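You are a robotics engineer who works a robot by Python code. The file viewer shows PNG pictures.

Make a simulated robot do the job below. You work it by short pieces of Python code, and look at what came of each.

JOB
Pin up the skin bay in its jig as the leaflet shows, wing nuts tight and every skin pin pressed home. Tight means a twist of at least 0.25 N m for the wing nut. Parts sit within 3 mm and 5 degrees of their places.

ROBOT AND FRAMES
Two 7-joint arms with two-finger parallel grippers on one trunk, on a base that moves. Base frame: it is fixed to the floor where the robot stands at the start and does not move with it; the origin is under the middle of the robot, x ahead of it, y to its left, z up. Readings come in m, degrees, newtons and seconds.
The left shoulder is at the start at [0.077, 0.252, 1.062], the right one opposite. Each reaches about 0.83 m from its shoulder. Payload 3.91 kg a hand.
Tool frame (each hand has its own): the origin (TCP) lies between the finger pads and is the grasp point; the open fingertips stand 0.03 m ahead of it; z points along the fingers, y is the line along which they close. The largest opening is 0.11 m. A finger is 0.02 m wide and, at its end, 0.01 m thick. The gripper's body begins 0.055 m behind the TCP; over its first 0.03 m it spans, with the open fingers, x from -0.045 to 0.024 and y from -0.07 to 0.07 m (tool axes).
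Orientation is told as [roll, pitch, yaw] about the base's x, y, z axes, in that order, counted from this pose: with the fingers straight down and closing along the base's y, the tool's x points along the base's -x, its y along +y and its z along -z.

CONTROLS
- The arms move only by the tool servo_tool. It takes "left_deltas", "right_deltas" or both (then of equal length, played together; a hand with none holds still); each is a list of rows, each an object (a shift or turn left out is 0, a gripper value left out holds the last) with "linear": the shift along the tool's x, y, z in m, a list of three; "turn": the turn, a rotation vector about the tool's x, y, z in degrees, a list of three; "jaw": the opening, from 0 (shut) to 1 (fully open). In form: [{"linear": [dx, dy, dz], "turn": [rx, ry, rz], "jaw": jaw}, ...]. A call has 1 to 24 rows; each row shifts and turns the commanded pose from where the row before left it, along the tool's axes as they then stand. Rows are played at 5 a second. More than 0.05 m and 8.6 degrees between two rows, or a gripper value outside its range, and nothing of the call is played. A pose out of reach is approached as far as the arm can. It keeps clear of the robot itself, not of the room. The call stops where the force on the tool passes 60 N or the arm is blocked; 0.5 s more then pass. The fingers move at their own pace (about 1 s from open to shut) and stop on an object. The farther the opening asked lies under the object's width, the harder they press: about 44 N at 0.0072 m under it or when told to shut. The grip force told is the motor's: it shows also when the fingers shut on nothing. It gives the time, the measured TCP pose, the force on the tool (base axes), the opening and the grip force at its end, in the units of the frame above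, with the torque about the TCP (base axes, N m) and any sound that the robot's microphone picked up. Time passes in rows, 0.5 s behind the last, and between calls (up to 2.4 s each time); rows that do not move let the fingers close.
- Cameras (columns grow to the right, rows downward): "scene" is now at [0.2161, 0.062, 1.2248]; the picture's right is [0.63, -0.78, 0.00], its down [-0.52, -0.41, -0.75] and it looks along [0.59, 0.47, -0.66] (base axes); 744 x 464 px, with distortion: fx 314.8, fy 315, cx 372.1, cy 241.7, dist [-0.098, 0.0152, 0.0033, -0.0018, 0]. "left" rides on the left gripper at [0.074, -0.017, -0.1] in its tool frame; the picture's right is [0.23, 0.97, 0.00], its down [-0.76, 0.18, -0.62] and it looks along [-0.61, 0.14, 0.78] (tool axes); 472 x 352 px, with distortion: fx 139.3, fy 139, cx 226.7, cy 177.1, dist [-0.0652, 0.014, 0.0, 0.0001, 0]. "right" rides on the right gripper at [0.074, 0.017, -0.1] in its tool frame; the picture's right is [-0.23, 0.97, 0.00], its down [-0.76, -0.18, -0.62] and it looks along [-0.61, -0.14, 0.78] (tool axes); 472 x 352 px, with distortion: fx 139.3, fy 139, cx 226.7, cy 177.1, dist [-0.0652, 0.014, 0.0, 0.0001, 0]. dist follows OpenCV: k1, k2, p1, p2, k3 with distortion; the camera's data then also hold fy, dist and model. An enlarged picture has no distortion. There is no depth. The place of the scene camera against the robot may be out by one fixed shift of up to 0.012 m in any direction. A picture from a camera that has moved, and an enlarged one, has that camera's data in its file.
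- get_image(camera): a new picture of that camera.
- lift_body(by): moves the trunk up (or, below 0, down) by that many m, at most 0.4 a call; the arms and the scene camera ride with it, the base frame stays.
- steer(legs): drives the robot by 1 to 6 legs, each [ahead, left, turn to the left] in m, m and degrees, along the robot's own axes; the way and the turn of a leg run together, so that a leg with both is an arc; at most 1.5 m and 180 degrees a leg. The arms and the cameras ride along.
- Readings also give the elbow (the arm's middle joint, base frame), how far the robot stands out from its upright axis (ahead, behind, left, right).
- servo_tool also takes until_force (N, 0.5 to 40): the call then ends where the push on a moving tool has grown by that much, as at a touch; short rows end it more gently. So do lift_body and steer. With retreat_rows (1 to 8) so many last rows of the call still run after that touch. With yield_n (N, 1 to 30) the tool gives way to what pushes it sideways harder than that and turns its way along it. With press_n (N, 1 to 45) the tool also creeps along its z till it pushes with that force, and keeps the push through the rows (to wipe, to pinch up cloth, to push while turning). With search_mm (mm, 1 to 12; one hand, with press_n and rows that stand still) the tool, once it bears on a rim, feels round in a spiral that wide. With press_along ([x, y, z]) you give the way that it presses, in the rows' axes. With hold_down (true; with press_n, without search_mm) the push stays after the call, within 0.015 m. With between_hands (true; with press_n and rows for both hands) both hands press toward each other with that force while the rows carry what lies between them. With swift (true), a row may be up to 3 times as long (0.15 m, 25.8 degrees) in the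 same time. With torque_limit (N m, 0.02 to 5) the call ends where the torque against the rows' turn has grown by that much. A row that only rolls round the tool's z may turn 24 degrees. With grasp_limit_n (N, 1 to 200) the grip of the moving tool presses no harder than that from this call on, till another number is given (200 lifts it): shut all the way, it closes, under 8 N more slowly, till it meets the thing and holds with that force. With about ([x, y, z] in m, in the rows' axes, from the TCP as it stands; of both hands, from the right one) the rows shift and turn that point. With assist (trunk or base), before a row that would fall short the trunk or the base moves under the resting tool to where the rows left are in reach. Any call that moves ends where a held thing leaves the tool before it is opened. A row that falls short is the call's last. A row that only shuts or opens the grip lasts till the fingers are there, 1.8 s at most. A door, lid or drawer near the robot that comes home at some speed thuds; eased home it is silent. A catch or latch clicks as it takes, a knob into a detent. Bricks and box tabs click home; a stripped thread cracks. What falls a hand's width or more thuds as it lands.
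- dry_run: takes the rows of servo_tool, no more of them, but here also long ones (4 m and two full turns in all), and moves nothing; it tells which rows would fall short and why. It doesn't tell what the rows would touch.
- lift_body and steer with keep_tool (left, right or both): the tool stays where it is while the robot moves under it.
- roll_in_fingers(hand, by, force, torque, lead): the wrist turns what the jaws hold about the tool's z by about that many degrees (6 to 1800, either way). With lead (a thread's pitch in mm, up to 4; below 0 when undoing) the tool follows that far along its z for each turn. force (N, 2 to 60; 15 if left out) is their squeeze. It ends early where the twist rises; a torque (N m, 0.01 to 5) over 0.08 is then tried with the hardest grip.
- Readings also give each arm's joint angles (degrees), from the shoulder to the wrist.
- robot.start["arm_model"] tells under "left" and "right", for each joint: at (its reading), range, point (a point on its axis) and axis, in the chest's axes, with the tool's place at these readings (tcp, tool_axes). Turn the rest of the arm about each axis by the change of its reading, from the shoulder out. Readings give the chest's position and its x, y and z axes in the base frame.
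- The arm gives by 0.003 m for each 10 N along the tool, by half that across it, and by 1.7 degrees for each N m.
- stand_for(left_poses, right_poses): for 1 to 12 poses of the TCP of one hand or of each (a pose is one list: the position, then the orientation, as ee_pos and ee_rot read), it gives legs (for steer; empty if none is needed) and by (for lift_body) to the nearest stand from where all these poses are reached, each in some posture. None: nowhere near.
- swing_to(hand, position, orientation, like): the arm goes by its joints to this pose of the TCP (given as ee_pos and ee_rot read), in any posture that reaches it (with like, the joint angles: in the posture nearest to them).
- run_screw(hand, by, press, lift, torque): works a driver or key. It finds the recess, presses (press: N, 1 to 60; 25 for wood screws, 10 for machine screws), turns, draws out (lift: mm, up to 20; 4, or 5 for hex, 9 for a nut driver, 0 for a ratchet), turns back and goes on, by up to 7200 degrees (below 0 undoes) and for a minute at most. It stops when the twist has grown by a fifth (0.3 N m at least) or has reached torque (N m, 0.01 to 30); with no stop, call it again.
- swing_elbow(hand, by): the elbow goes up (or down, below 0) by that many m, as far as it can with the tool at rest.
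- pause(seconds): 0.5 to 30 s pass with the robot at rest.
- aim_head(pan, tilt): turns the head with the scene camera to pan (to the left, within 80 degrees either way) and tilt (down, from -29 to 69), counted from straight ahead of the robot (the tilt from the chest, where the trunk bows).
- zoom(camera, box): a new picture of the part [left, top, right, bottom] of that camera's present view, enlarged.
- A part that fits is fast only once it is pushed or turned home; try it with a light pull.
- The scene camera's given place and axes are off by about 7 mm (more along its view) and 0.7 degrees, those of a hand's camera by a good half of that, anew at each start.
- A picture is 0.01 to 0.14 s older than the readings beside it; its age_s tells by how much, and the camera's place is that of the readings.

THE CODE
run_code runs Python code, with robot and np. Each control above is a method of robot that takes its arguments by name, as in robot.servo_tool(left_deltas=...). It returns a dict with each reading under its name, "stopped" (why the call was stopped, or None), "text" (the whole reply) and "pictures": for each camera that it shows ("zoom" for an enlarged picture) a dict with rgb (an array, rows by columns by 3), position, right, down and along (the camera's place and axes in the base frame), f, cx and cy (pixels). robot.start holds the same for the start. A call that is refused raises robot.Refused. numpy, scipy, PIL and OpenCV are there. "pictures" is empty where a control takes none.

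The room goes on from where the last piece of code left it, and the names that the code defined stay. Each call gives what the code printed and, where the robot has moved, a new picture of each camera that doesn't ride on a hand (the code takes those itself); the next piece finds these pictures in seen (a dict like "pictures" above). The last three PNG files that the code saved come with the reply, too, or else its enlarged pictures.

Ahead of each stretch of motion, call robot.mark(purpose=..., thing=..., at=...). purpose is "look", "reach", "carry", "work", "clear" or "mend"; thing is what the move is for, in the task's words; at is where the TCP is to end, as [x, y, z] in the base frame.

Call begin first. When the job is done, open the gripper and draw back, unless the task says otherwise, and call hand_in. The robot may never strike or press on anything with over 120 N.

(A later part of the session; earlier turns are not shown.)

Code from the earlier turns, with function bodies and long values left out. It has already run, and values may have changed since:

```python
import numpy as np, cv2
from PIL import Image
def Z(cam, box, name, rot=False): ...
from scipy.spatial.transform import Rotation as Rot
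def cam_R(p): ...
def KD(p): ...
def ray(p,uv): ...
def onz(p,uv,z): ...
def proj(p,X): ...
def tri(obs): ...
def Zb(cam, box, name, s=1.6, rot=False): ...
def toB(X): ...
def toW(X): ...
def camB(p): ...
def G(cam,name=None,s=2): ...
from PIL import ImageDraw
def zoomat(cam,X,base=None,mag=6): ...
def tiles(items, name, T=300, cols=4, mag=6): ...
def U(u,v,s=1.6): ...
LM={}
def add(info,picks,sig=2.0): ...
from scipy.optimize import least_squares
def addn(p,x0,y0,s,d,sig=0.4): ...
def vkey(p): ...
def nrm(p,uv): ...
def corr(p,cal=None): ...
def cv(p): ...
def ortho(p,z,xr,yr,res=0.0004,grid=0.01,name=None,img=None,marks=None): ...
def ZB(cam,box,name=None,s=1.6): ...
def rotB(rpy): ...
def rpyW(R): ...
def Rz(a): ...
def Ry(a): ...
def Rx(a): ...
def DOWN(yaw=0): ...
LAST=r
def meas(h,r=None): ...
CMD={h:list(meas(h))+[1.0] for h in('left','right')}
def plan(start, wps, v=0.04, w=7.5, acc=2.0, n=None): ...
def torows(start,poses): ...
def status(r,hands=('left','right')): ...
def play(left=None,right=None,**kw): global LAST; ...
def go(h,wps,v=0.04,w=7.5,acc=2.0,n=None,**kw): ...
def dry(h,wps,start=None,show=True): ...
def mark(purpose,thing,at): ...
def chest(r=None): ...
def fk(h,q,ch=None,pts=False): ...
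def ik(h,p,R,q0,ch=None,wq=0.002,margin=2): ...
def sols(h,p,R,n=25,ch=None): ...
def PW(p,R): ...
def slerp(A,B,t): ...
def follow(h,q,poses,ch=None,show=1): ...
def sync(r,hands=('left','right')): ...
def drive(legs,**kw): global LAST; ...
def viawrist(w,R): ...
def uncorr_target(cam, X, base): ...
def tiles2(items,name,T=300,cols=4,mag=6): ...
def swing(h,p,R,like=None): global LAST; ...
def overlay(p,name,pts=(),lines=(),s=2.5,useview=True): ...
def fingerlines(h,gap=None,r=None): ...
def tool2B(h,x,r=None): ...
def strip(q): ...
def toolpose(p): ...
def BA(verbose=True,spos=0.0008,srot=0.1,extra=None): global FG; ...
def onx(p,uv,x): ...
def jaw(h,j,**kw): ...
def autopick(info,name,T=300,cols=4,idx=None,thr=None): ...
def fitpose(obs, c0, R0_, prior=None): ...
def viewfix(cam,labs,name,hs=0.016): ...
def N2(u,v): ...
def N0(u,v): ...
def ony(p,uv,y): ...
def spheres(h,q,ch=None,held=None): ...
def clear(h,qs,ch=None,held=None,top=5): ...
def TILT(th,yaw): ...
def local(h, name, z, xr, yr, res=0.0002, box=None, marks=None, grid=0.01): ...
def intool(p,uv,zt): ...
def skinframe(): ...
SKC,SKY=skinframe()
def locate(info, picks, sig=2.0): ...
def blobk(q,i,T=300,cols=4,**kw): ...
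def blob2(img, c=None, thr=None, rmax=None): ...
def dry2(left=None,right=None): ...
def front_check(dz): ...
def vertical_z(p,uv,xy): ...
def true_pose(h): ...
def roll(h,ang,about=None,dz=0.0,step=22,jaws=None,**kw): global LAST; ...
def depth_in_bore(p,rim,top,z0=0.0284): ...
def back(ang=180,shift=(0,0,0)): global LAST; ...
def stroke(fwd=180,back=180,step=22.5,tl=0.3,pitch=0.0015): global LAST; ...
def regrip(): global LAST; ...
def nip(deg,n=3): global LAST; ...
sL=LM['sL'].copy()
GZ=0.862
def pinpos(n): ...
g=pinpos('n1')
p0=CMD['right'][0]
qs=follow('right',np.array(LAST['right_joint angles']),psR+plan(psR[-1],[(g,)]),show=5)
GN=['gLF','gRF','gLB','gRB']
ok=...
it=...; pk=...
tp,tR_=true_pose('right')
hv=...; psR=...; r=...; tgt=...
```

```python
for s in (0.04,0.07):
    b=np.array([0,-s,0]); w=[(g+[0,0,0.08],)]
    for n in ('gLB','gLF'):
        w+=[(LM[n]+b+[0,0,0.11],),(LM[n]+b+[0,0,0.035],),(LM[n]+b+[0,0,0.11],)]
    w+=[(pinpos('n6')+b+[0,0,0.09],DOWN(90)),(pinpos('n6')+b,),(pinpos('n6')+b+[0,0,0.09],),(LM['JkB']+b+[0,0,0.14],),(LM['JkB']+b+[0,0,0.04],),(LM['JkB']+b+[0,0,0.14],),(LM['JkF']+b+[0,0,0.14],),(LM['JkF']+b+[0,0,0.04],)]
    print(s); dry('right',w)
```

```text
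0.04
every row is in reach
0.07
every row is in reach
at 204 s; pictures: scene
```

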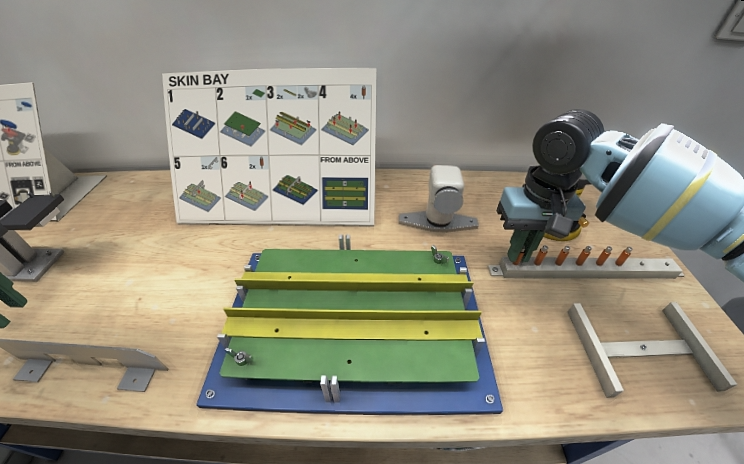

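```python
mark("carry","skin pin 1",tgt+[0,0,0.04])
r=go('right',[(g+[0,0,0.03],),(g+[-0.008,0.015,0.085],)],v=0.025)
if not r['stopped']:
    r=drive([[0,0.06,0]])
    psR=plan(CMD['right'],[([0.61,-0.10,0.955],DOWN(0)),(hv+[0,-0.025,0.02],),(hv,)],v=0.036,acc=3)
    if dry2(right=psR):
        r=play(right=psR)
        if r['stopped']: sync(r,['right'])
iw=tiles2([('right','gLB',tgt+[0,0,0.012],0.022),('scene','gLB',tgt+[0,0,0.012],0.022)],'b.png',T=600,cols=2)
it=tiles2([('right',n,None,0.012) for n in['gLF','JkB','cBL','gLB']]+[('scene',n,None,0.012) for n in['gLF','gRF','JkF','gLB']],'a.png')
pk=autopick(it,'a.png',idx=[0,1,3,4,5,6,7]); print({k:np.round(v,1) for k,v in pk.items()})
```

```text
t 205.2 stopped: None
right pos [ 0.647  -0.3147  0.9504] -cmd [ 1.1 -0.9  3.4] rot-cmd [-0.1  0.1 -0.3] F [ 0.4  0.1 -0.5] M [-0.02 -0.01 -0.03] gap 0.0117 grip 43.5 q [124.2, 36.6, -79.3, 81.4, 89.7, -102.0, 45.3] elb [ 0.416 -0.505  1.076]
  > right joints allow a turn about the tool's z of: [120.0, -210.0]
  > stops so far: 1
t 206.8 stopped: None
left pos [0.4628 0.4211 0.959 ] -cmd [0. 0. 0.] rot-cmd [0. 0. 0.] F [-0.1  0.1  0.1] M [-0.01  0.01  0.03] gap 0.0183 grip 0.0 q [128.9, 82.4, -81.3, 114.8, 97.5, -103.6, -55.8] elb [0.2   0.559 1.074]
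right pos [ 0.6476 -0.253   0.9479] -cmd [0. 0. 0.] rot-cmd [0. 0. 0.] F [ 0.4 -0.3 -0.1] M [0.01 0.01 0.  ] gap 0.0117 grip 43.8 q [124.2, 36.6, -79.3, 81.4, 89.7, -102.0, 45.2] elb [ 0.413 -0.445  1.074]
  > stops so far: 1
base [ 0.051  -0.0172  0.    ] 45.0 chest [ 0.1097 -0.018   1.072 ]
12 every row is in reach
t 209.6 stopped: None
right pos [0.5927 0.0516 0.9224] -cmd [-0.7  0.1  1.2] rot-cmd [ 0.   0.1 -0.2] F [ 0.2  0.2 -0.6] M [ 0.03  0.03 -0.01] gap 0.0117 grip 44.0 q [122.8, -2.7, -81.3, 67.0, 87.1, -98.4, 69.9] elb [ 0.459 -0.221  1.069]
  > right joints allow a turn about the tool's z of: [100.0, -240.0]
  > stops so far: 1
{0: array([152.5, 165. ]), 1: array([457.5, 165.7]), 3: array([1055.4,  161.8]), 4: array([148.2, 451.6]), 5: array([448.4, 450.9]), 6: array([748.5, 450.3])}
at 210 s; pictures: scene, b.png, a.png
```

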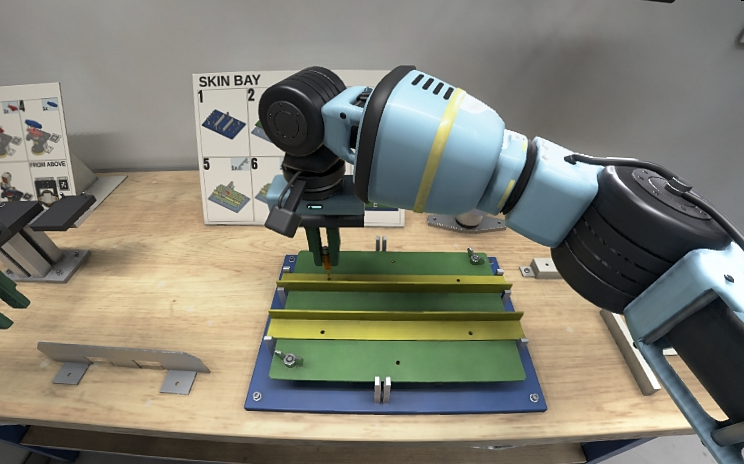

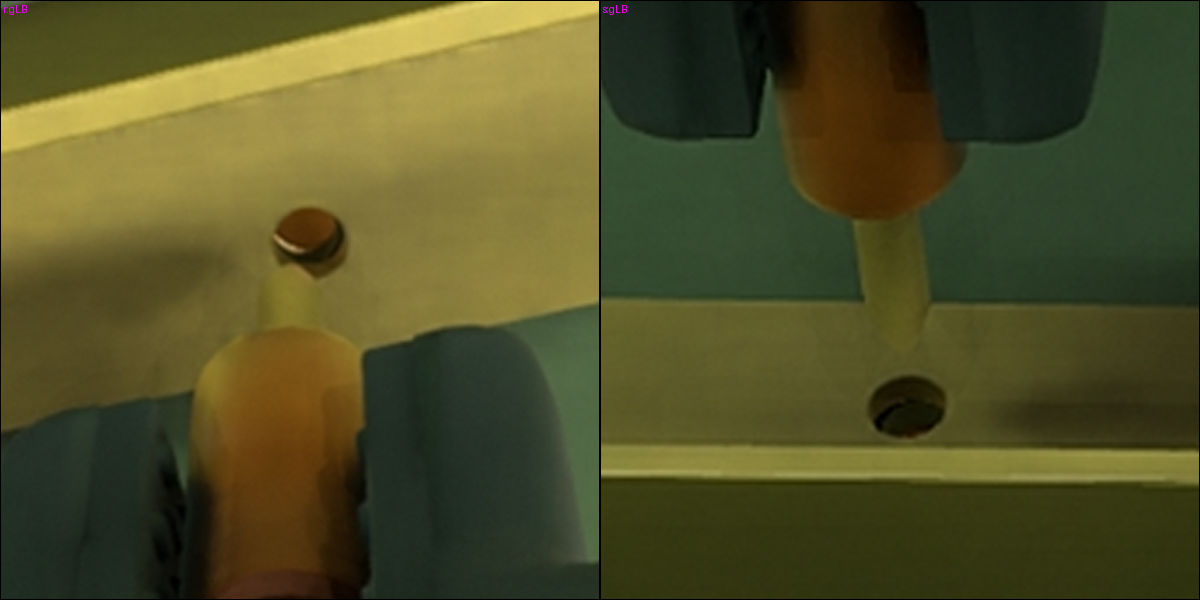

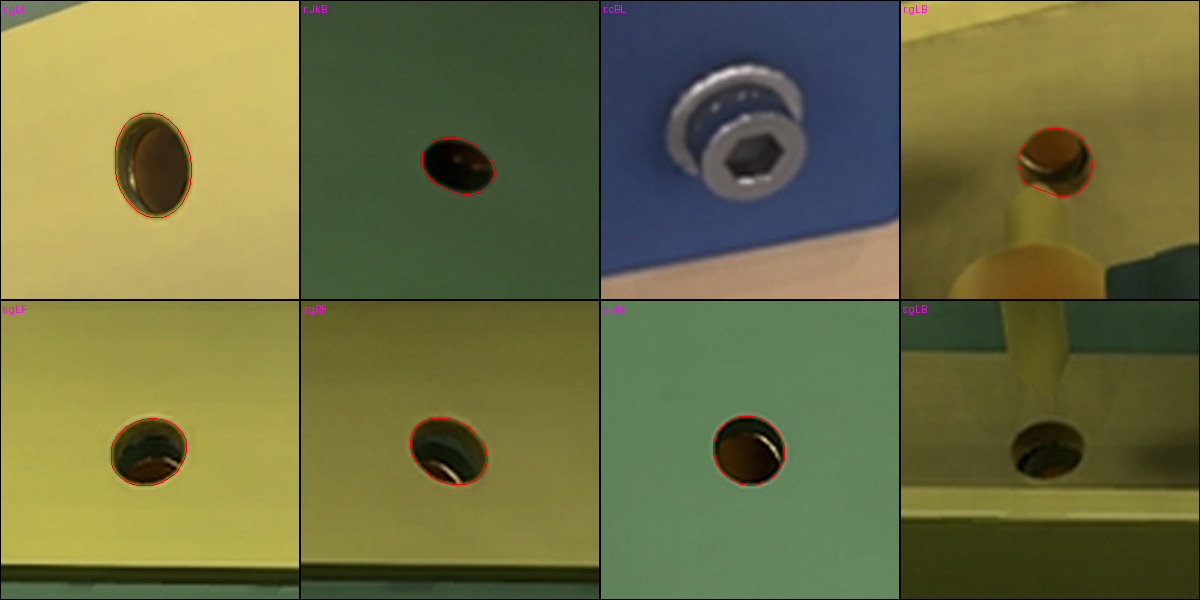

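```python
locate(it,{0:pk[0],1:pk[1],2:(754,156),3:(1055.5,163)}); locate(it,{4:pk[4],5:pk[5],6:pk[6],7:(1048,450)})
a,b=cv(iw[0]),cv(iw[1])
print('hole',tri([(a,(310,242)),(b,(907,406))]),LM['gLB'])
rim,e=tri([(a,(287,326)),(b,(877,220))]); print('rim near',(rim-tgt)*1000,e)
tip,e=tri([(a,(292,263)),(b,(905,352))]); print('tip near',(tip-tgt)*1000,e)
tp,tR_=true_pose('right'); print('tool',(tp-tgt)*1000,'rim in tool',tR_.T@(rim-tp)*1000,'tip in tool',tR_.T@(tip-tp)*1000,Rot.from_matrix(tR_@DOWN(0).T).as_rotvec(degrees=True))
# outline of a pin for checking
def pinlines(c,zb,L=0.018):
    th=np.linspace(0,2*np.pi,25); ring=lambda r,z:[[c[0]+r*np.cos(t),c[1]+r*np.sin(t),z] for t in th]
    return [ring(0.006,zb),ring(0.0024,zb-L+0.004),ring(0.0008,zb-L)]
def drawon(info,name,lines,s=1):
    im=Image.fromarray(info[0]['rgb']); d=ImageDraw.Draw(im)
    for q in info:
        for L in lines: d.line([tuple(x) for x in proj(cv(q),np.array(L))],fill=(255,0,255))
    im.save(name)
drawon(iw,'b.png',pinlines(rim+[0.006,0,0],rim[2],rim[2]-tip[2]))
```

```text
view right [-0.5 -0.9 -0.3] [0.   0.   0.18] res [ 0.  -0.   0.2 -0.5  0.2  0.9 -0.4 -0.5]
view scene [ 0.  -0.1  0.1] [-0.01  0.01 -0.  ] res [-0.  -0.4  0.  -0.1 -0.   0.3 -0.   0.3]
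hole (array([0.5933, 0.0519, 0.8511]), [0.0, 0.0]) [0.5932 0.0518 0.8512]
rim near [-6.1876 -0.2078 27.5619] [0.6, 0.6]
tip near [-2.7234 -0.455   9.2736] [0.1, 0.1]
tool [-1.5518 -0.5276 71.0394] rim in tool [ 4.6097  0.355  43.4799] tip in tool [ 1.1334  0.1398 61.7664] [-0.0658  0.0358 -0.1825]
at 210 s; pictures: b.png
```

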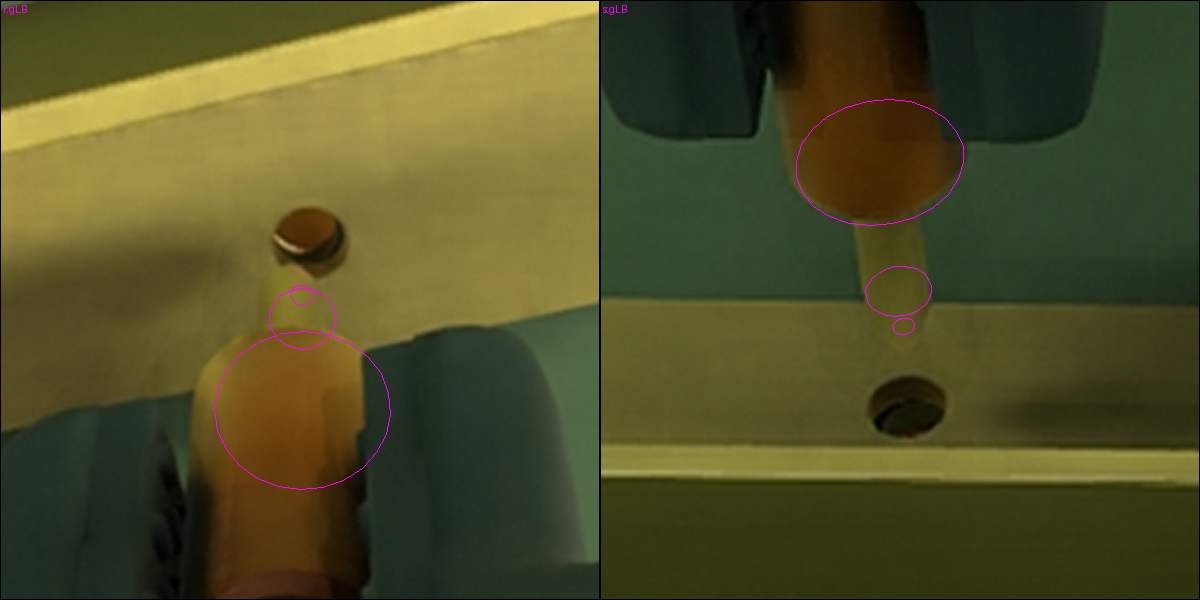

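```python
def side(p,uv,c):
    o,d=ray(p,uv); n=np.array([-d[1],d[0]]); n/=np.linalg.norm(n); return abs((np.array(c[:2])-o[:2])@n)
def onring(p,uv,c,z): return np.linalg.norm(onz(p,uv,z)[:2]-c[:2])
def f(x):
    c=x[:2]; zb,zt,rs,rb,rt=x[2:]
    r=[side(a,(259,310),c)-rs,side(a,(323,310),c)-rs,side(b,(857,260),c)-rs,side(b,(925,260),c)-rs,side(a,(191,420),c)-rb,side(b,(784,150),c)-rb,side(b,(966,150),c)-rb,
       onring(a,(287,326),c,zb)-rb+0.0002,onring(a,(225,349),c,zb)-rb+0.0002,onring(a,(345,344),c,zb)-rb+0.0002,onring(b,(877,220),c,zb)-rb+0.0002,onring(b,(810,199),c,zb)-rb+0.0002,onring(b,(940,196),c,zb)-rb+0.0002,
       onring(a,(292,263),c,zt)-rt,onring(b,(905,352),c,zt)-rt,(rt-0.0008)*0.3]
    return np.array(r)/0.0001
s=least_squares(f,np.r_[tgt[0]-0.001,tgt[1],tgt[2]+0.027,tgt[2]+0.008,0.0024,0.0064,0.0008],x_scale=0.001)
print((s.x[:2]-tgt[:2])*1000,(s.x[2:4]-tgt[2])*1000,s.x[4:]*1000,s.fun.round(1),np.sqrt(np.diag(np.linalg.inv(s.jac.T@s.jac)))*1000)
print('axis in tool',tR_.T@(np.r_[s.x[:2],s.x[2]]-tp)*1000)
def pinlines(c,zb,zt):
    th=np.linspace(0,2*np.pi,25); ring=lambda r,z:[[c[0]+r*np.cos(t),c[1]+r*np.sin(t),z] for t in th]
    return [ring(0.0063,zb),ring(0.0024,zt+0.004),ring(0.0008,zt)]
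drawon(iw,'b.png',pinlines(s.x[:2],s.x[2],s.x[3]))
```

```text
[-2.3157 -0.5659] [30.8647  9.9432] [2.3467 6.3233 0.8513] [-0.9 -0.2  1.8 -0.6  2.   1.1 -1.1 -1.4 -0.3 -2.2  1.2 -0.5  1.2  0.1 -0.1  0.2] [0.1226 0.0349 0.1644 0.3062 0.0501 0.0595 0.2078]
axis in tool [ 0.7388  0.0054 40.1752]
at 210 s; pictures: b.png
```

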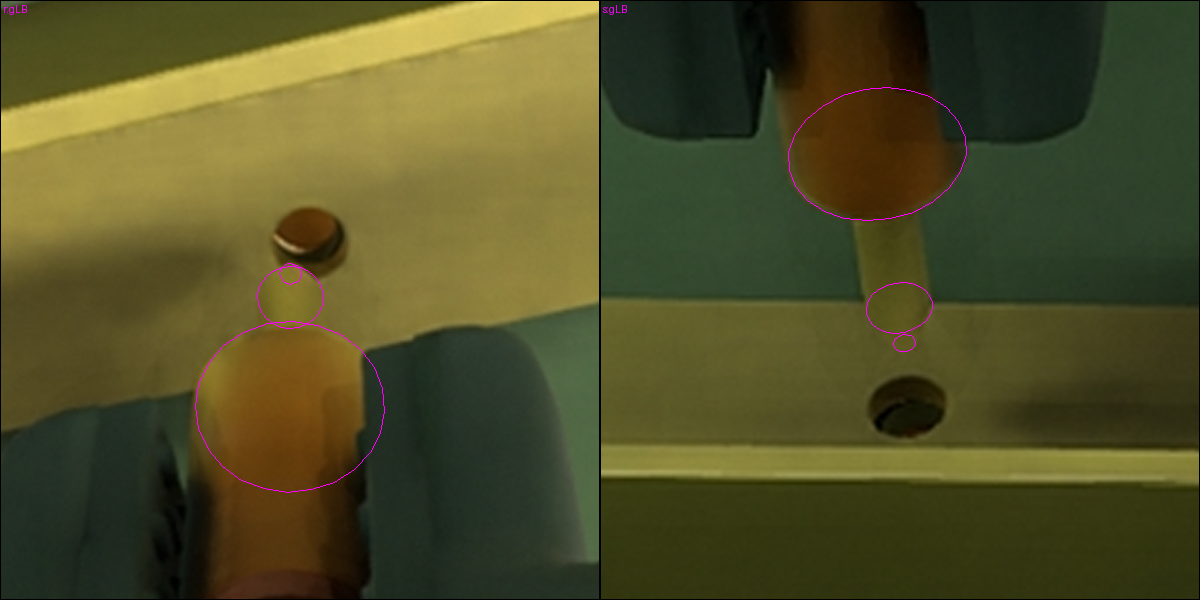

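```python
aim=LM['JkLB'][:2]*0.65+LM['gLB'][:2]*0.35
CMD['right'][0]=tp.copy()
p0=tp+np.r_[aim-s.x[:2],0]; H=s.x[2]-tgt[2]
mark("work","skin pin 1",p0-[0,0,H])
r=go('right',[(p0+[0,0,-0.006],),(p0+[0,0,-0.012],),(p0+[0,0,-H-0.001],)],v=0.003,acc=1,until_force=8)
iw=tiles2([('right','gLB',tgt+[0,0,0.006],0.022),('scene','gLB',tgt+[0,0,0.006],0.022)],'b.png',T=600,cols=2)
```

```text
t 212.5 stopped: stopped in row 12 (right hand): the force on the tool changed by as much as was asked; the commanded pose now lies on the row's line, as far along as the tool got
right pos [0.5956 0.0519 0.8967] -cmd [1.4 0.4 6.4] rot-cmd [ 0.   0.1 -0.2] F [-0.1  0.2 -2. ] M [ 0.01 -0.04 -0.02] gap 0.0117 grip 44.4 q [122.1, -2.6, -83.8, 66.8, 87.3, -95.7, 69.7] elb [ 0.458 -0.224  1.062]
  > right joints allow a turn about the tool's z of: [100.0, -240.0]
  > stops so far: 1
  > stopped in row 12 (right hand): the force on the tool changed by as much as was asked; the commanded pose now lies on the row's line, as far along as the tool got
at 212 s; pictures: scene, b.png
```

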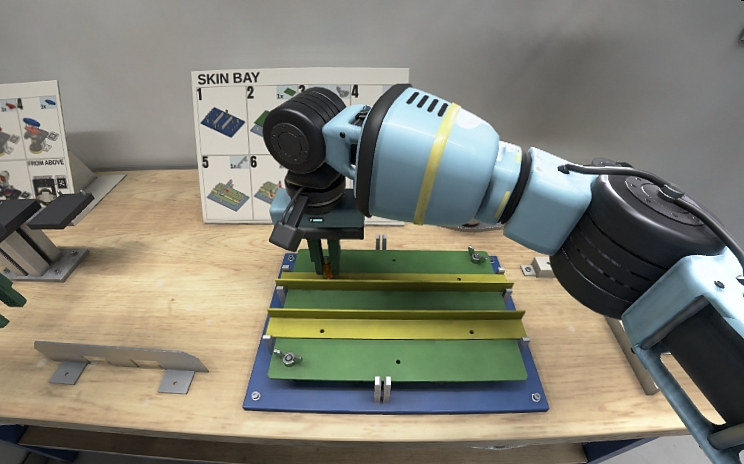

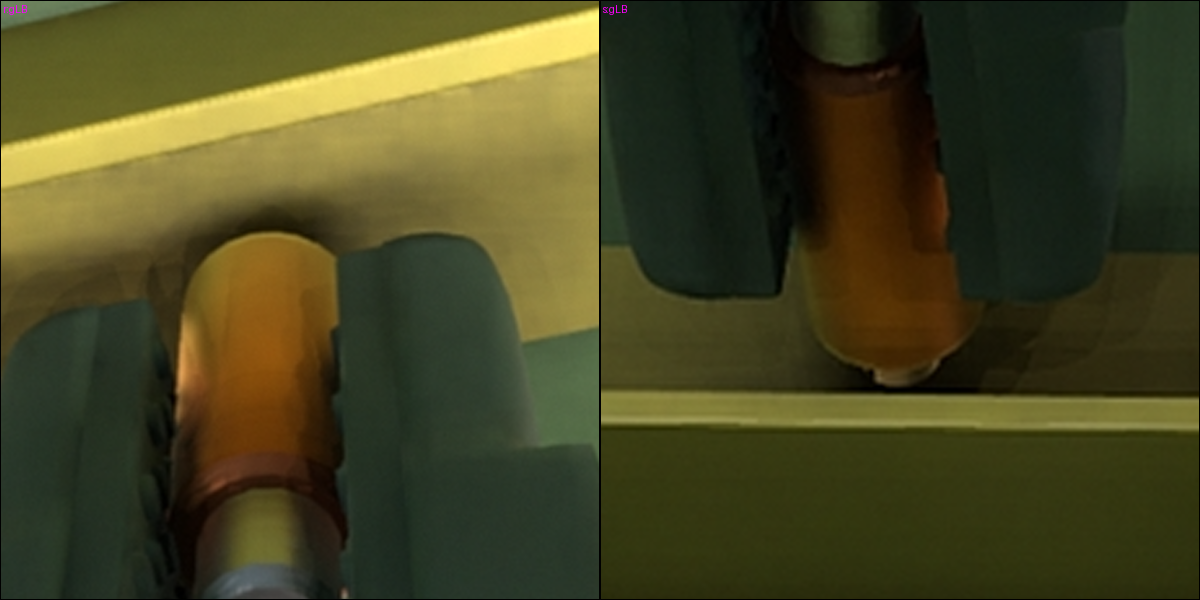

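```python
CMD['right'][0]=np.r_[p0[:2],0.8965]
r=go('right',[(np.r_[p0[:2],p0[2]-H-0.006],)],v=0.002,acc=1,until_force=25)
iw=tiles2([('right','gLB',tgt+[0,0,0.006],0.022),('scene','gLB',tgt+[0,0,0.012],0.03)],'b.png',T=600,cols=2)
```

```text
t 214.0 stopped: None
right pos [0.5954 0.0522 0.8932] -cmd [1.2 0.8 7.9] rot-cmd [ 0.   0.  -0.2] F [-0.6 -1.3  9.7] M [-0.08  0.05 -0.02] gap 0.0117 grip 43.3 q [121.6, -2.7, -83.9, 66.8, 86.8, -95.4, 69.6] elb [ 0.46  -0.224  1.057]
  > right joints allow a turn about the tool's z of: [100.0, -240.0]
  > heard: snap
  > stops so far: 1
at 214 s; pictures: scene, b.png
```

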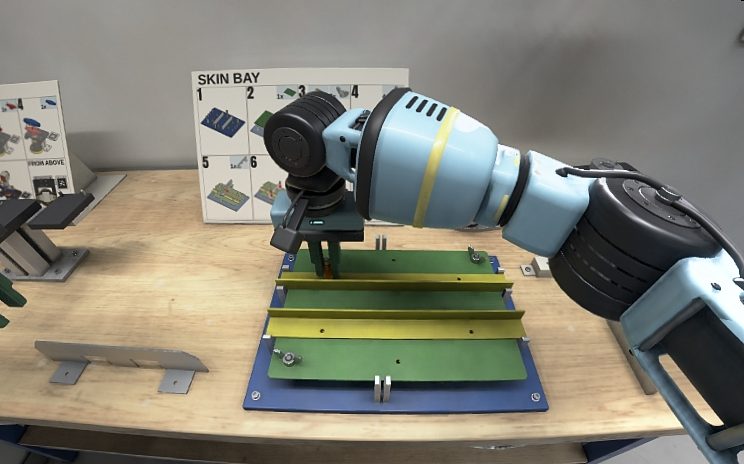

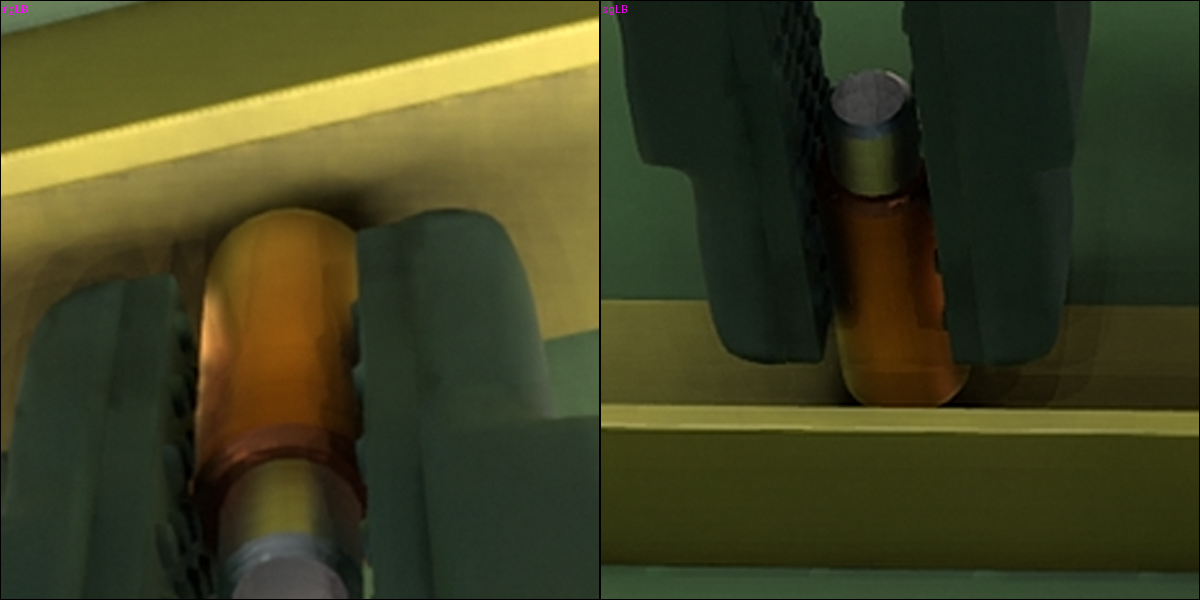

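```python
it=tiles2([('right',n,None,0.012) for n in['gLF','JkB','cBL']]+[('scene',n,None,0.012) for n in['gLF','gRF','JkF','gRB']],'a.png')
pk=autopick(it,'a.png',idx=[0,1,3,4,5,6]); print({k:np.round(v,1) for k,v in pk.items()})
locate(it,{0:pk[0],1:pk[1]}); locate(it,{3:pk[3],4:pk[4],5:pk[5]})
ax=LM['JkLB']; a,b=cv(iw[0]),cv(iw[1])
print('top above foot',(vertical_z(b,(868,98),ax)-tgt)*1000)
for z in (0,0.001,0.002,0.003): print(z,onring(a,(285,208),ax,tgt[2]+z)*1000,onring(b,(855,396),ax,tgt[2]+z)*1000)
print('gRB now',(onz(cv(it[6]),pk[6],SKC[2]+0.003)-LM['JkRB'])*1000)
pr=ZB('scene',[520,235,640,300],'c.png')
```

```text
{0: array([142. , 165.8]), 1: array([447.5, 160.8]), 3: array([1047.8,  152. ]), 4: array([147.6, 451. ]), 5: array([448. , 451.3]), 6: array([749.9, 450.1])}
view right [ 0.6 -0.7 -0.4] [ 0.02 -0.04  0.08] res [ 0.4 -0.  -0.3 -0.1]
view scene [ 0.1 -0.1 -0. ] [0.01 0.02 0.01] res [ 0.  -0.1  0.   0.  -0.   0. ]
top above foot [ 0.092   0.0586 41.7454]
0 5.599318116077698 6.117498227059536
0.001 6.081455082378725 6.331917171716408
0.002 6.563707813981216 6.646536591155155
0.003 7.046052540963742 7.047950434157245
gRB now [-0.2312  0.5438  2.9719]
at 214 s; pictures: a.png, c.png
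```

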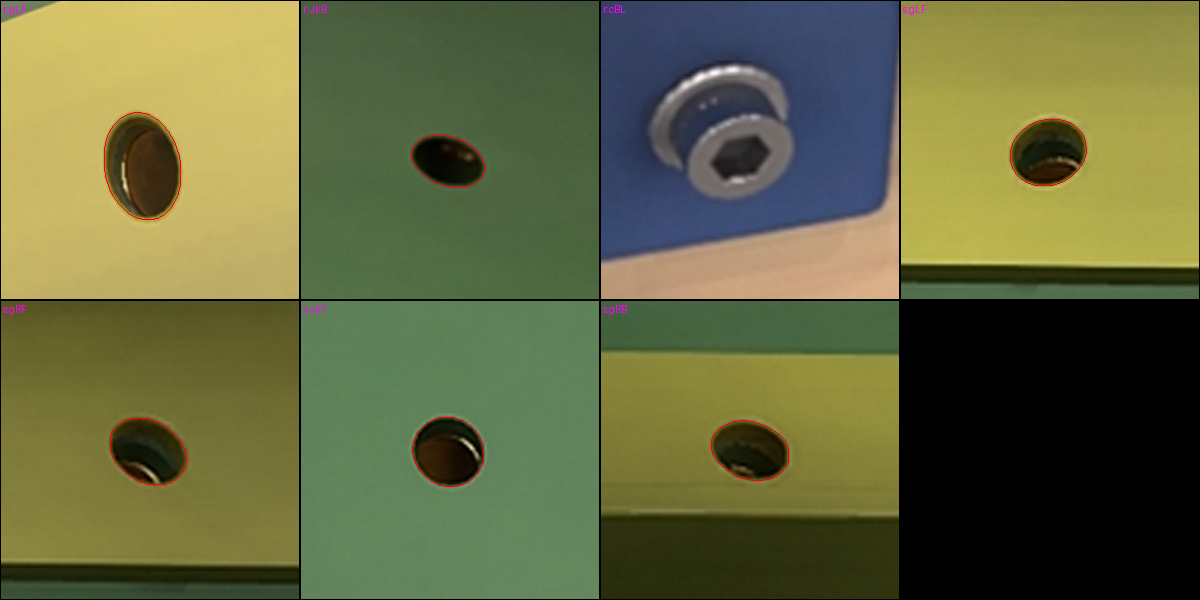

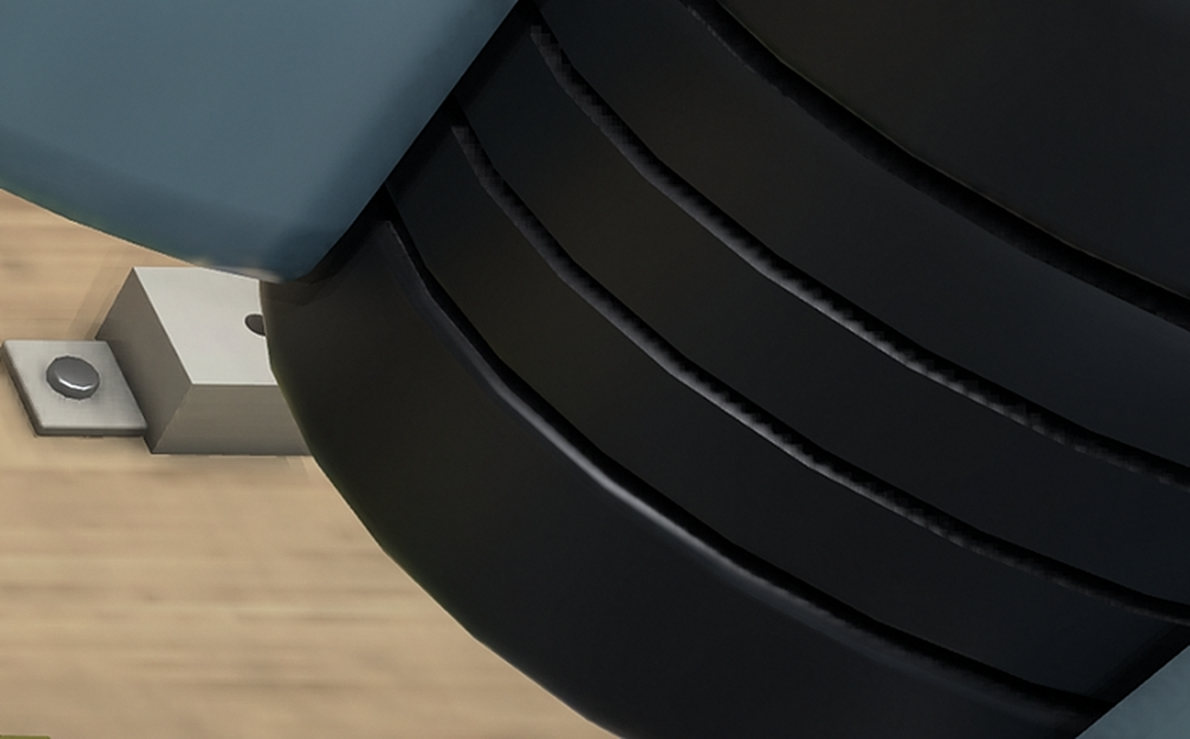

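```python
q=cv(pr); fb=onz(q,U(152,453),0.80); print('rack top',vertical_z(q,U(190,384),fb))
r=play(right=[(CMD['right'][0]-[0,0,0.0015],CMD['right'][1],0.0),(CMD['right'][0]-[0,0,0.003],CMD['right'][1],0.0)]+[(CMD['right'][0]-[0,0,0.003],CMD['right'][1],0.0)]*1,until_force=15)
iw=tiles2([('right','gLB',tgt+[0,0,0.006],0.022),('scene','gLB',tgt+[0,0,0.012],0.03)],'b.png',T=600,cols=2)
```

```text
rack top [ 0.6385 -0.309   0.8211]
t 214.8 stopped: None
right pos [0.5954 0.0522 0.8932] -cmd [ 1.2  0.8 10.9] rot-cmd [ 0.   0.  -0.2] F [ 0.1 -0.8 17. ] M [-0.06  0.06  0.01] gap 0.0117 grip 44.3 q [121.6, -2.7, -83.9, 66.8, 86.7, -95.4, 69.6] elb [ 0.46  -0.224  1.057]
  > right joints allow a turn about the tool's z of: [100.0, -240.0]
  > stops so far: 1
at 215 s; pictures: scene, b.png
```

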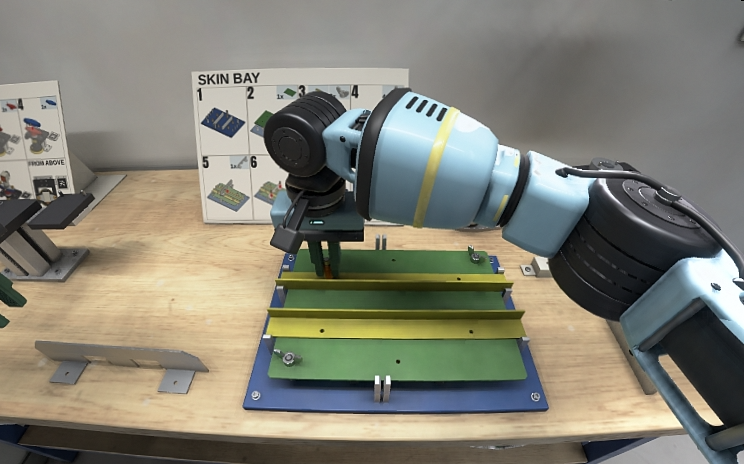

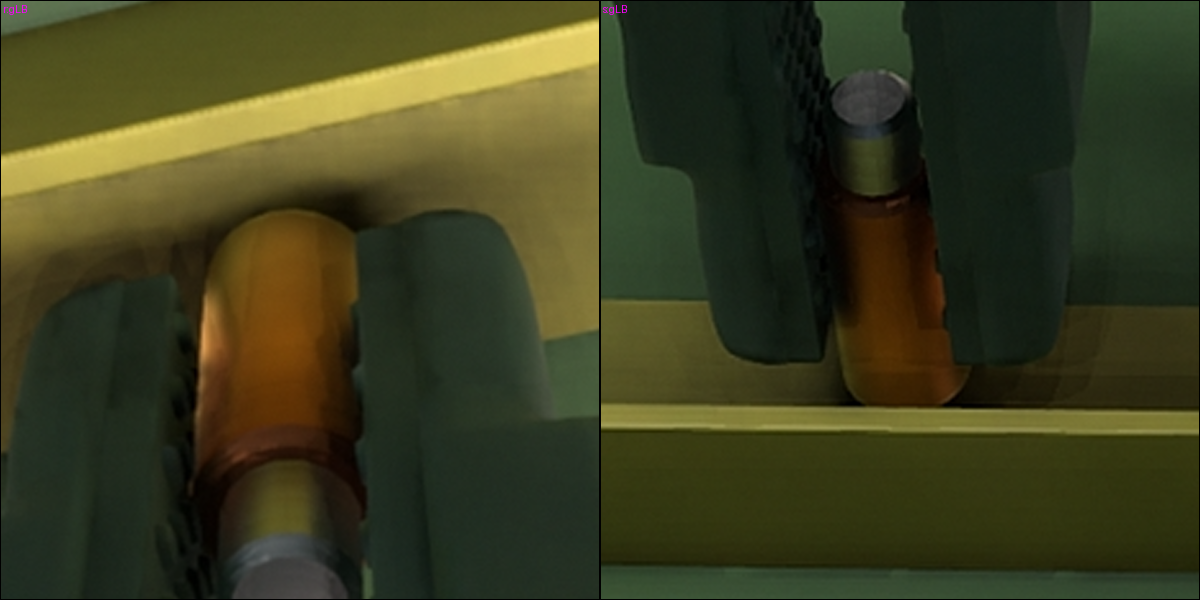

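```python
it0=tiles2([('right','top',LM['JkLB']+[0,0,0.0447],0.012)],'c.png')
CMD['right'][0]=CMD['right'][0]+[0.0005,0.0003,0.0039]
def resync(h,w=0.75,quiet=False):
    a=meas(h)[0]; b=toolpose(G(h))[0]; d=(a+b)/2-CMD[h][0]; CMD[h][0]=CMD[h][0]+w*d
    if not quiet: print('resync',(d*1000).round(1))
def release(relief=0.006,j=0.2):
    p,R,_=CMD['right']; return play(right=[(p+[0,0,relief],R,0.0),(p+[0,0,relief],R,j)])
def bad(r): return bool(r['stopped']) or 'leant' in r['text']
def fetch(n,hole,yaw=0,zc=0.958,via=None,via2=None):
    g=pinpos(n)+[0,0,0.001]; p0=CMD['right'][0]; Rg=DOWN(yaw)
    mark("reach","skin pin",g)
    mid=(p0+g)/2; mid[2]=zc
    wp=[(np.r_[p0[:2],0.93],),(np.r_[p0[:2]+(g-p0)[:2]*0.12,zc-0.008],)]+(via or [(mid,Rg,0.22)])+[(g+[-0.005,0.02,0.068],Rg,0.22),(g+[0,0,0.04],)]
    ps=plan(CMD['right'],wp,v=0.04,acc=2.5)
    if not dry2(right=ps): return None
    r=play(right=ps)
    if bad(r): return None
    resync('right')
    r=go('right',[(g+[0,0,0.022],),(g,)],v=0.012)
    if bad(r) or np.linalg.norm(r['right_ft_force'])>3: return None
    r=jaw('right',0.0)
    if abs(r['right_finger_gap']-0.0117)>0.001: return None
    hv=hole+[0,0,0.070]; mid=(g+hv)/2; mid[2]=zc+0.008
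    wp=[(g+[0,0,0.03],),(np.r_[g[:2]+(hv-g)[:2]*0.07,zc-0.012],)]+(via2 or [(mid,)])+[(np.r_[hv[:2]+(g-hv)[:2]*0.06,zc-0.008],),(hv,)]
    ps=plan(CMD['right'],wp,v=0.038,acc=3)
    if not dry2(right=ps): return None
    mark("carry","skin pin",hole+[0,0,0.041]); r=play(right=ps)
    return None if bad(r) else r
def pinview(hole,lr,ls):
    iw=tiles2([('right','pin',hole+[0,0,0.014],0.022),('scene','pin',hole+[0,0,0.016],0.022)],'b.png',T=600,cols=2)
    it=tiles2([('right',n,None,0.012) for n in lr]+[('scene',n,None,0.012) for n in ls],'a.png')
    pk=autopick(it,'a.png'); print({k:np.round(v,1) for k,v in pk.items()}); return iw,it,pk
mark("clear","skin pin 1",CMD['right'][0]+[0,0,0.05])
r=release()
hole=LM['gLF'].copy()
r=fetch('n2',hole)
if r: iw,it,pk=pinview(hole,['gLF','JkF','gRF','cFL'],['gLF','gRF','JkF','gRB'])
```

```text
t 215.6 stopped: None
right pos [0.5944 0.0514 0.8904] -cmd [-0.4 -0.3 -1.8] rot-cmd [-0.1 -0.1 -0.2] F [ 0.  -0.6  0.2] M [ 0.02 -0.02  0.01] gap 0.0226 grip 0.1 q [121.4, -2.5, -84.0, 67.1, 86.5, -95.2, 69.8] elb [ 0.461 -0.225  1.055]
  > right joints allow a turn about the tool's z of: [100.0, -240.0]
  > stops so far: 1
15 every row is in reach
t 219.0 stopped: None
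right pos [ 0.6554 -0.3699  0.9009] -cmd [ 1.5 -1.2 -2.1] rot-cmd [ 0.2 -0.3  0. ] F [ 0.1 -1.   0.1] M [ 0.01 -0.01 -0.03] gap 0.0234 grip 0.1 q [120.6, 47.8, -80.5, 78.1, 87.0, -97.3, 30.2] elb [ 0.373 -0.497  1.051]
  > right joints allow a turn about the tool's z of: [140.0, -200.0]
  > stops so far: 1
resync [ 0.8 -0.5 -1.9]
t 220.6 stopped: None
right pos [ 0.653  -0.3683  0.8622] -cmd [-0.9  0.4 -0.8] rot-cmd [ 0.1 -0.1 -0.2] F [ 0.1  0.3 -0.6] M [0.02 0.02 0.  ] gap 0.0234 grip 0.0 q [116.5, 48.2, -80.8, 78.8, 85.1, -93.6, 30.6] elb [ 0.375 -0.5    1.035]
  > right joints allow a turn about the tool's z of: [140.0, -200.0]
  > stops so far: 1
t 221.2 stopped: None
right pos [ 0.653  -0.3683  0.8621] -cmd [-0.9  0.4 -0.9] rot-cmd [ 0.1 -0.1 -0.2] F [-0.9  0.4 -0.8] M [-0.03  0.04  0.  ] gap 0.0115 grip 43.7 q [116.5, 48.2, -80.8, 78.8, 85.1, -93.6, 30.6] elb [ 0.375 -0.5    1.035]
  > right joints allow a turn about the tool's z of: [140.0, -200.0]
  > stops so far: 1
17 every row is in reach
t 224.9 stopped: None
right pos [0.5018 0.0512 0.9205] -cmd [ 0.3 -0.  -0.7] rot-cmd [ 0.1 -0.  -0.2] F [-0.7  0.3 -0.3] M [ 0.01 -0.01  0.02] gap 0.0115 grip 43.8 q [125.0, 2.5, -85.1, 90.2, 92.7, -94.9, 88.3] elb [ 0.464 -0.255  1.083]
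  > right joints allow a turn about the tool's z of: [80.0, -260.0]
  > stops so far: 1
{0: array([141.5, 157.1]), 1: array([443.6, 162.6]), 2: array([748.7, 162.5]), 3: array([1015.8,  163.4]), 4: array([145.7, 452.4]), 5: array([447.9, 452.6]), 6: array([747.5, 450.5]), 7: array([1048.2,  449.4])}
at 225 s; pictures: scene, c.png, b.png, a.png
```

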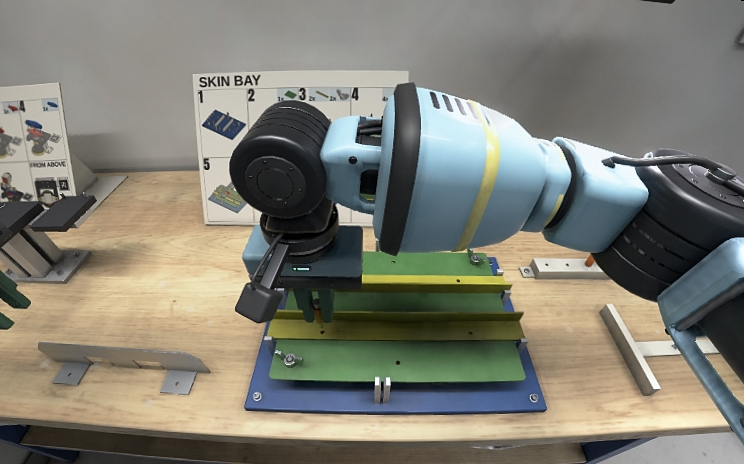

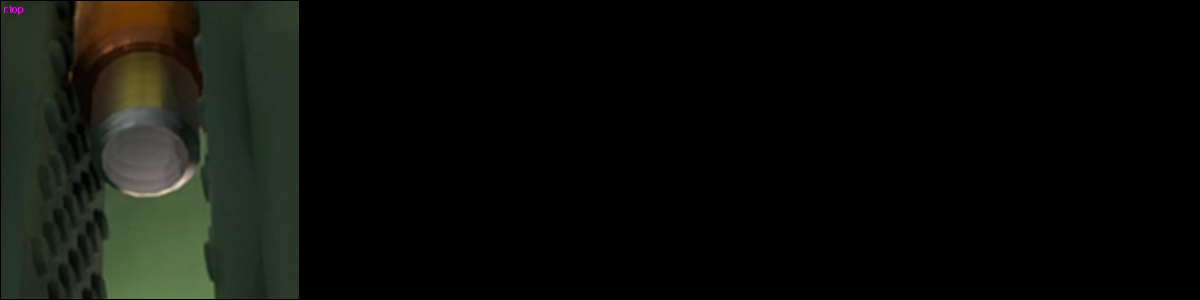

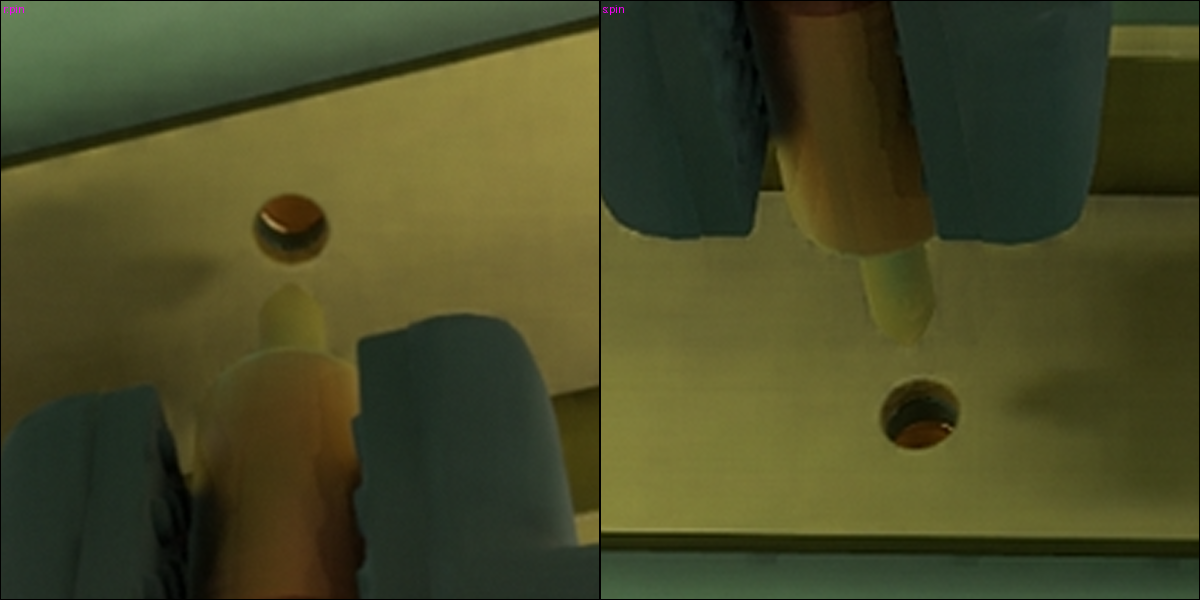

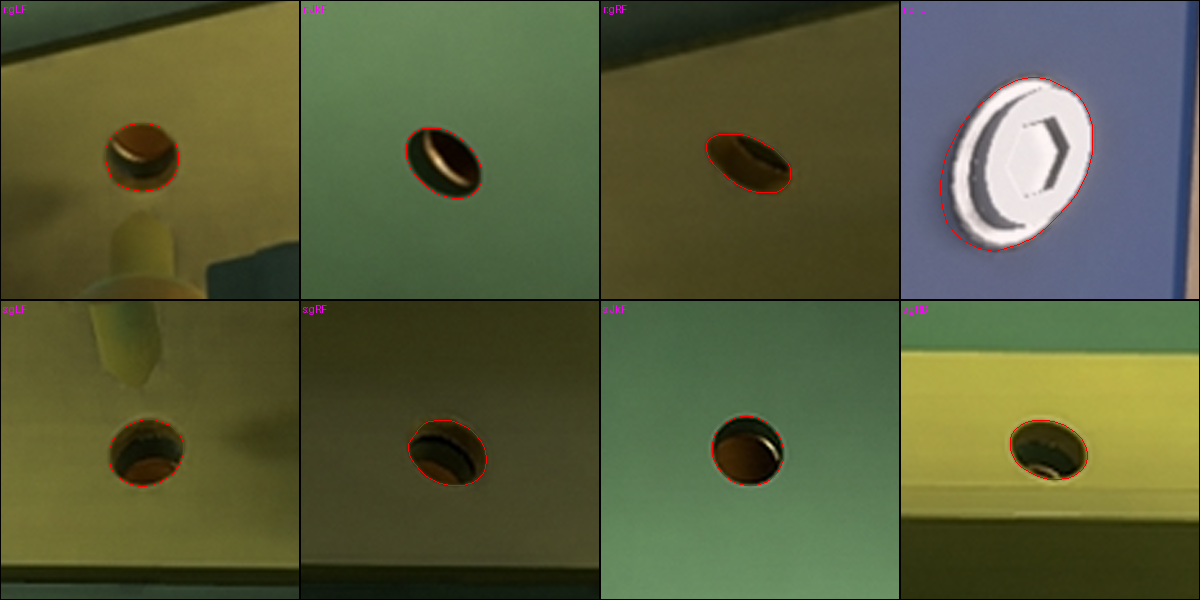

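```python
def pinfit(iw,hole,sides,tips,rims,zt0=0.040):
    cams=[cv(q) for q in iw]; tp,tR_=true_pose('right')
    def f(x):
        c=x[:2]; zb=x[2]; r=[]
        for i,uv in sides: r.append((side(cams[i],uv,c)-0.00235)/0.0001)
        for i,uv in tips: r.append((onring(cams[i],uv,c,zb-0.0209)-0.00085)/0.00015)
        for i,uv in rims: r.append((onring(cams[i],uv,c,zb)-0.0061)/0.00015)
        r.append((tp[2]-zb-zt0)/0.001); return np.array(r)
    s=least_squares(f,np.r_[tp[:2],tp[2]-zt0],x_scale=0.001)
    print('axis-hole',((s.x-hole)*1000).round(2),'res',s.fun.round(1),'sd',(np.sqrt(np.diag(np.linalg.inv(s.jac.T@s.jac)))*1000).round(2),'in tool',(tR_.T@(s.x-tp)*1000).round(1),'tool-cmd',((tp-CMD['right'][0])*1000).round(1))
    drawon(iw,'b.png',pinlines(s.x[:2],s.x[2],s.x[2]-0.0209)); return s.x,tp,s
def insert(ax,tp,aim,zfoot,name):
    CMD['right'][0]=tp.copy(); p0=tp+np.r_[aim[:2]-ax[:2],0]; H=ax[2]-zfoot; gap=H-0.0209
    mark("work",name,p0-[0,0,H])
    r=go('right',[(p0+[0,0,-(gap-0.004)],),(p0+[0,0,-(H-0.009)],)],v=0.004,acc=1,until_force=7)
    if r['stopped']: return r
    r=go('right',[(p0+[0,0,-H-0.005],)],v=0.003,acc=0.5,until_force=28)
    return r
locate(it,{0:pk[0],1:pk[1],2:pk[2],3:(1039,157)}); locate(it,{4:pk[4],5:pk[5],6:pk[6]})
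LM['gRB']=onz(cv(it[7]),pk[7],SKC[2]+0.003)
ax,tp,s=pinfit(iw,hole,[(0,(260,325)),(0,(325,325)),(1,(865,285)),(1,(933,285))],[(0,(293,283)),(1,(909,347))],[(0,(292,349)),(1,(872,255))],0.0397)
if np.abs(s.fun).max()<3 and np.linalg.norm(ax[:2]-hole[:2])<0.004:
    r=insert(ax,tp,(LM['JkLF']+hole)/2,hole[2],"skin pin 2")
    iw2=tiles2([('right','pin',hole+[0,0,0.02],0.028),('scene','pin',hole+[0,0,0.02],0.028)],'c.png',T=600,cols=2)
```

```text
view right [ 0.7 -0.6 -0.2] [-0.   -0.06  0.12] res [ 0.3  0.4  0.2 -0.6 -0.2 -0.  -0.2  0.1]
view scene [0.1 0.1 0.2] [ 0.02  0.02 -0.01] res [ 0.3 -0.3 -0.1 -0.4 -0.2  0.8]
axis-hole [ 1.03 -0.16 30.41] res [ 0.5  0.3  0.4  0.4  0.7  0.4 -0.2 -1.  -1.1] sd [0.18 0.05 0.33] in tool [-1.1 -0.  38.6] tool-cmd [-0.2 -0.2 -1. ]
t 226.6 stopped: None
right pos [0.5009 0.0526 0.8991] -cmd [0.6 1.3 0.3] rot-cmd [ 0.1 -0.4 -0.1] F [ 2.7 -0.6  2.5] M [-0.01 -0.18  0.02] gap 0.0115 grip 43.7 q [123.1, 2.7, -86.5, 91.0, 90.5, -93.4, 88.8] elb [ 0.46  -0.256  1.066]
  > right joints allow a turn about the tool's z of: [80.0, -260.0]
  > stops so far: 1
t 228.0 stopped: None
right pos [0.5002 0.0524 0.8917] -cmd [-0.1  1.1  6.9] rot-cmd [-0.  -0.4 -0.1] F [ 2.3 -0.8 12.7] M [-0.06 -0.11  0.  ] gap 0.0115 grip 44.1 q [122.2, 2.6, -87.1, 91.0, 89.6, -92.8, 88.8] elb [ 0.462 -0.253  1.065]
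  > right joints allow a turn about the tool's z of: [80.0, -260.0]
  > heard: snap
  > stops so far: 1
at 228 s; pictures: scene, b.png, c.png
```

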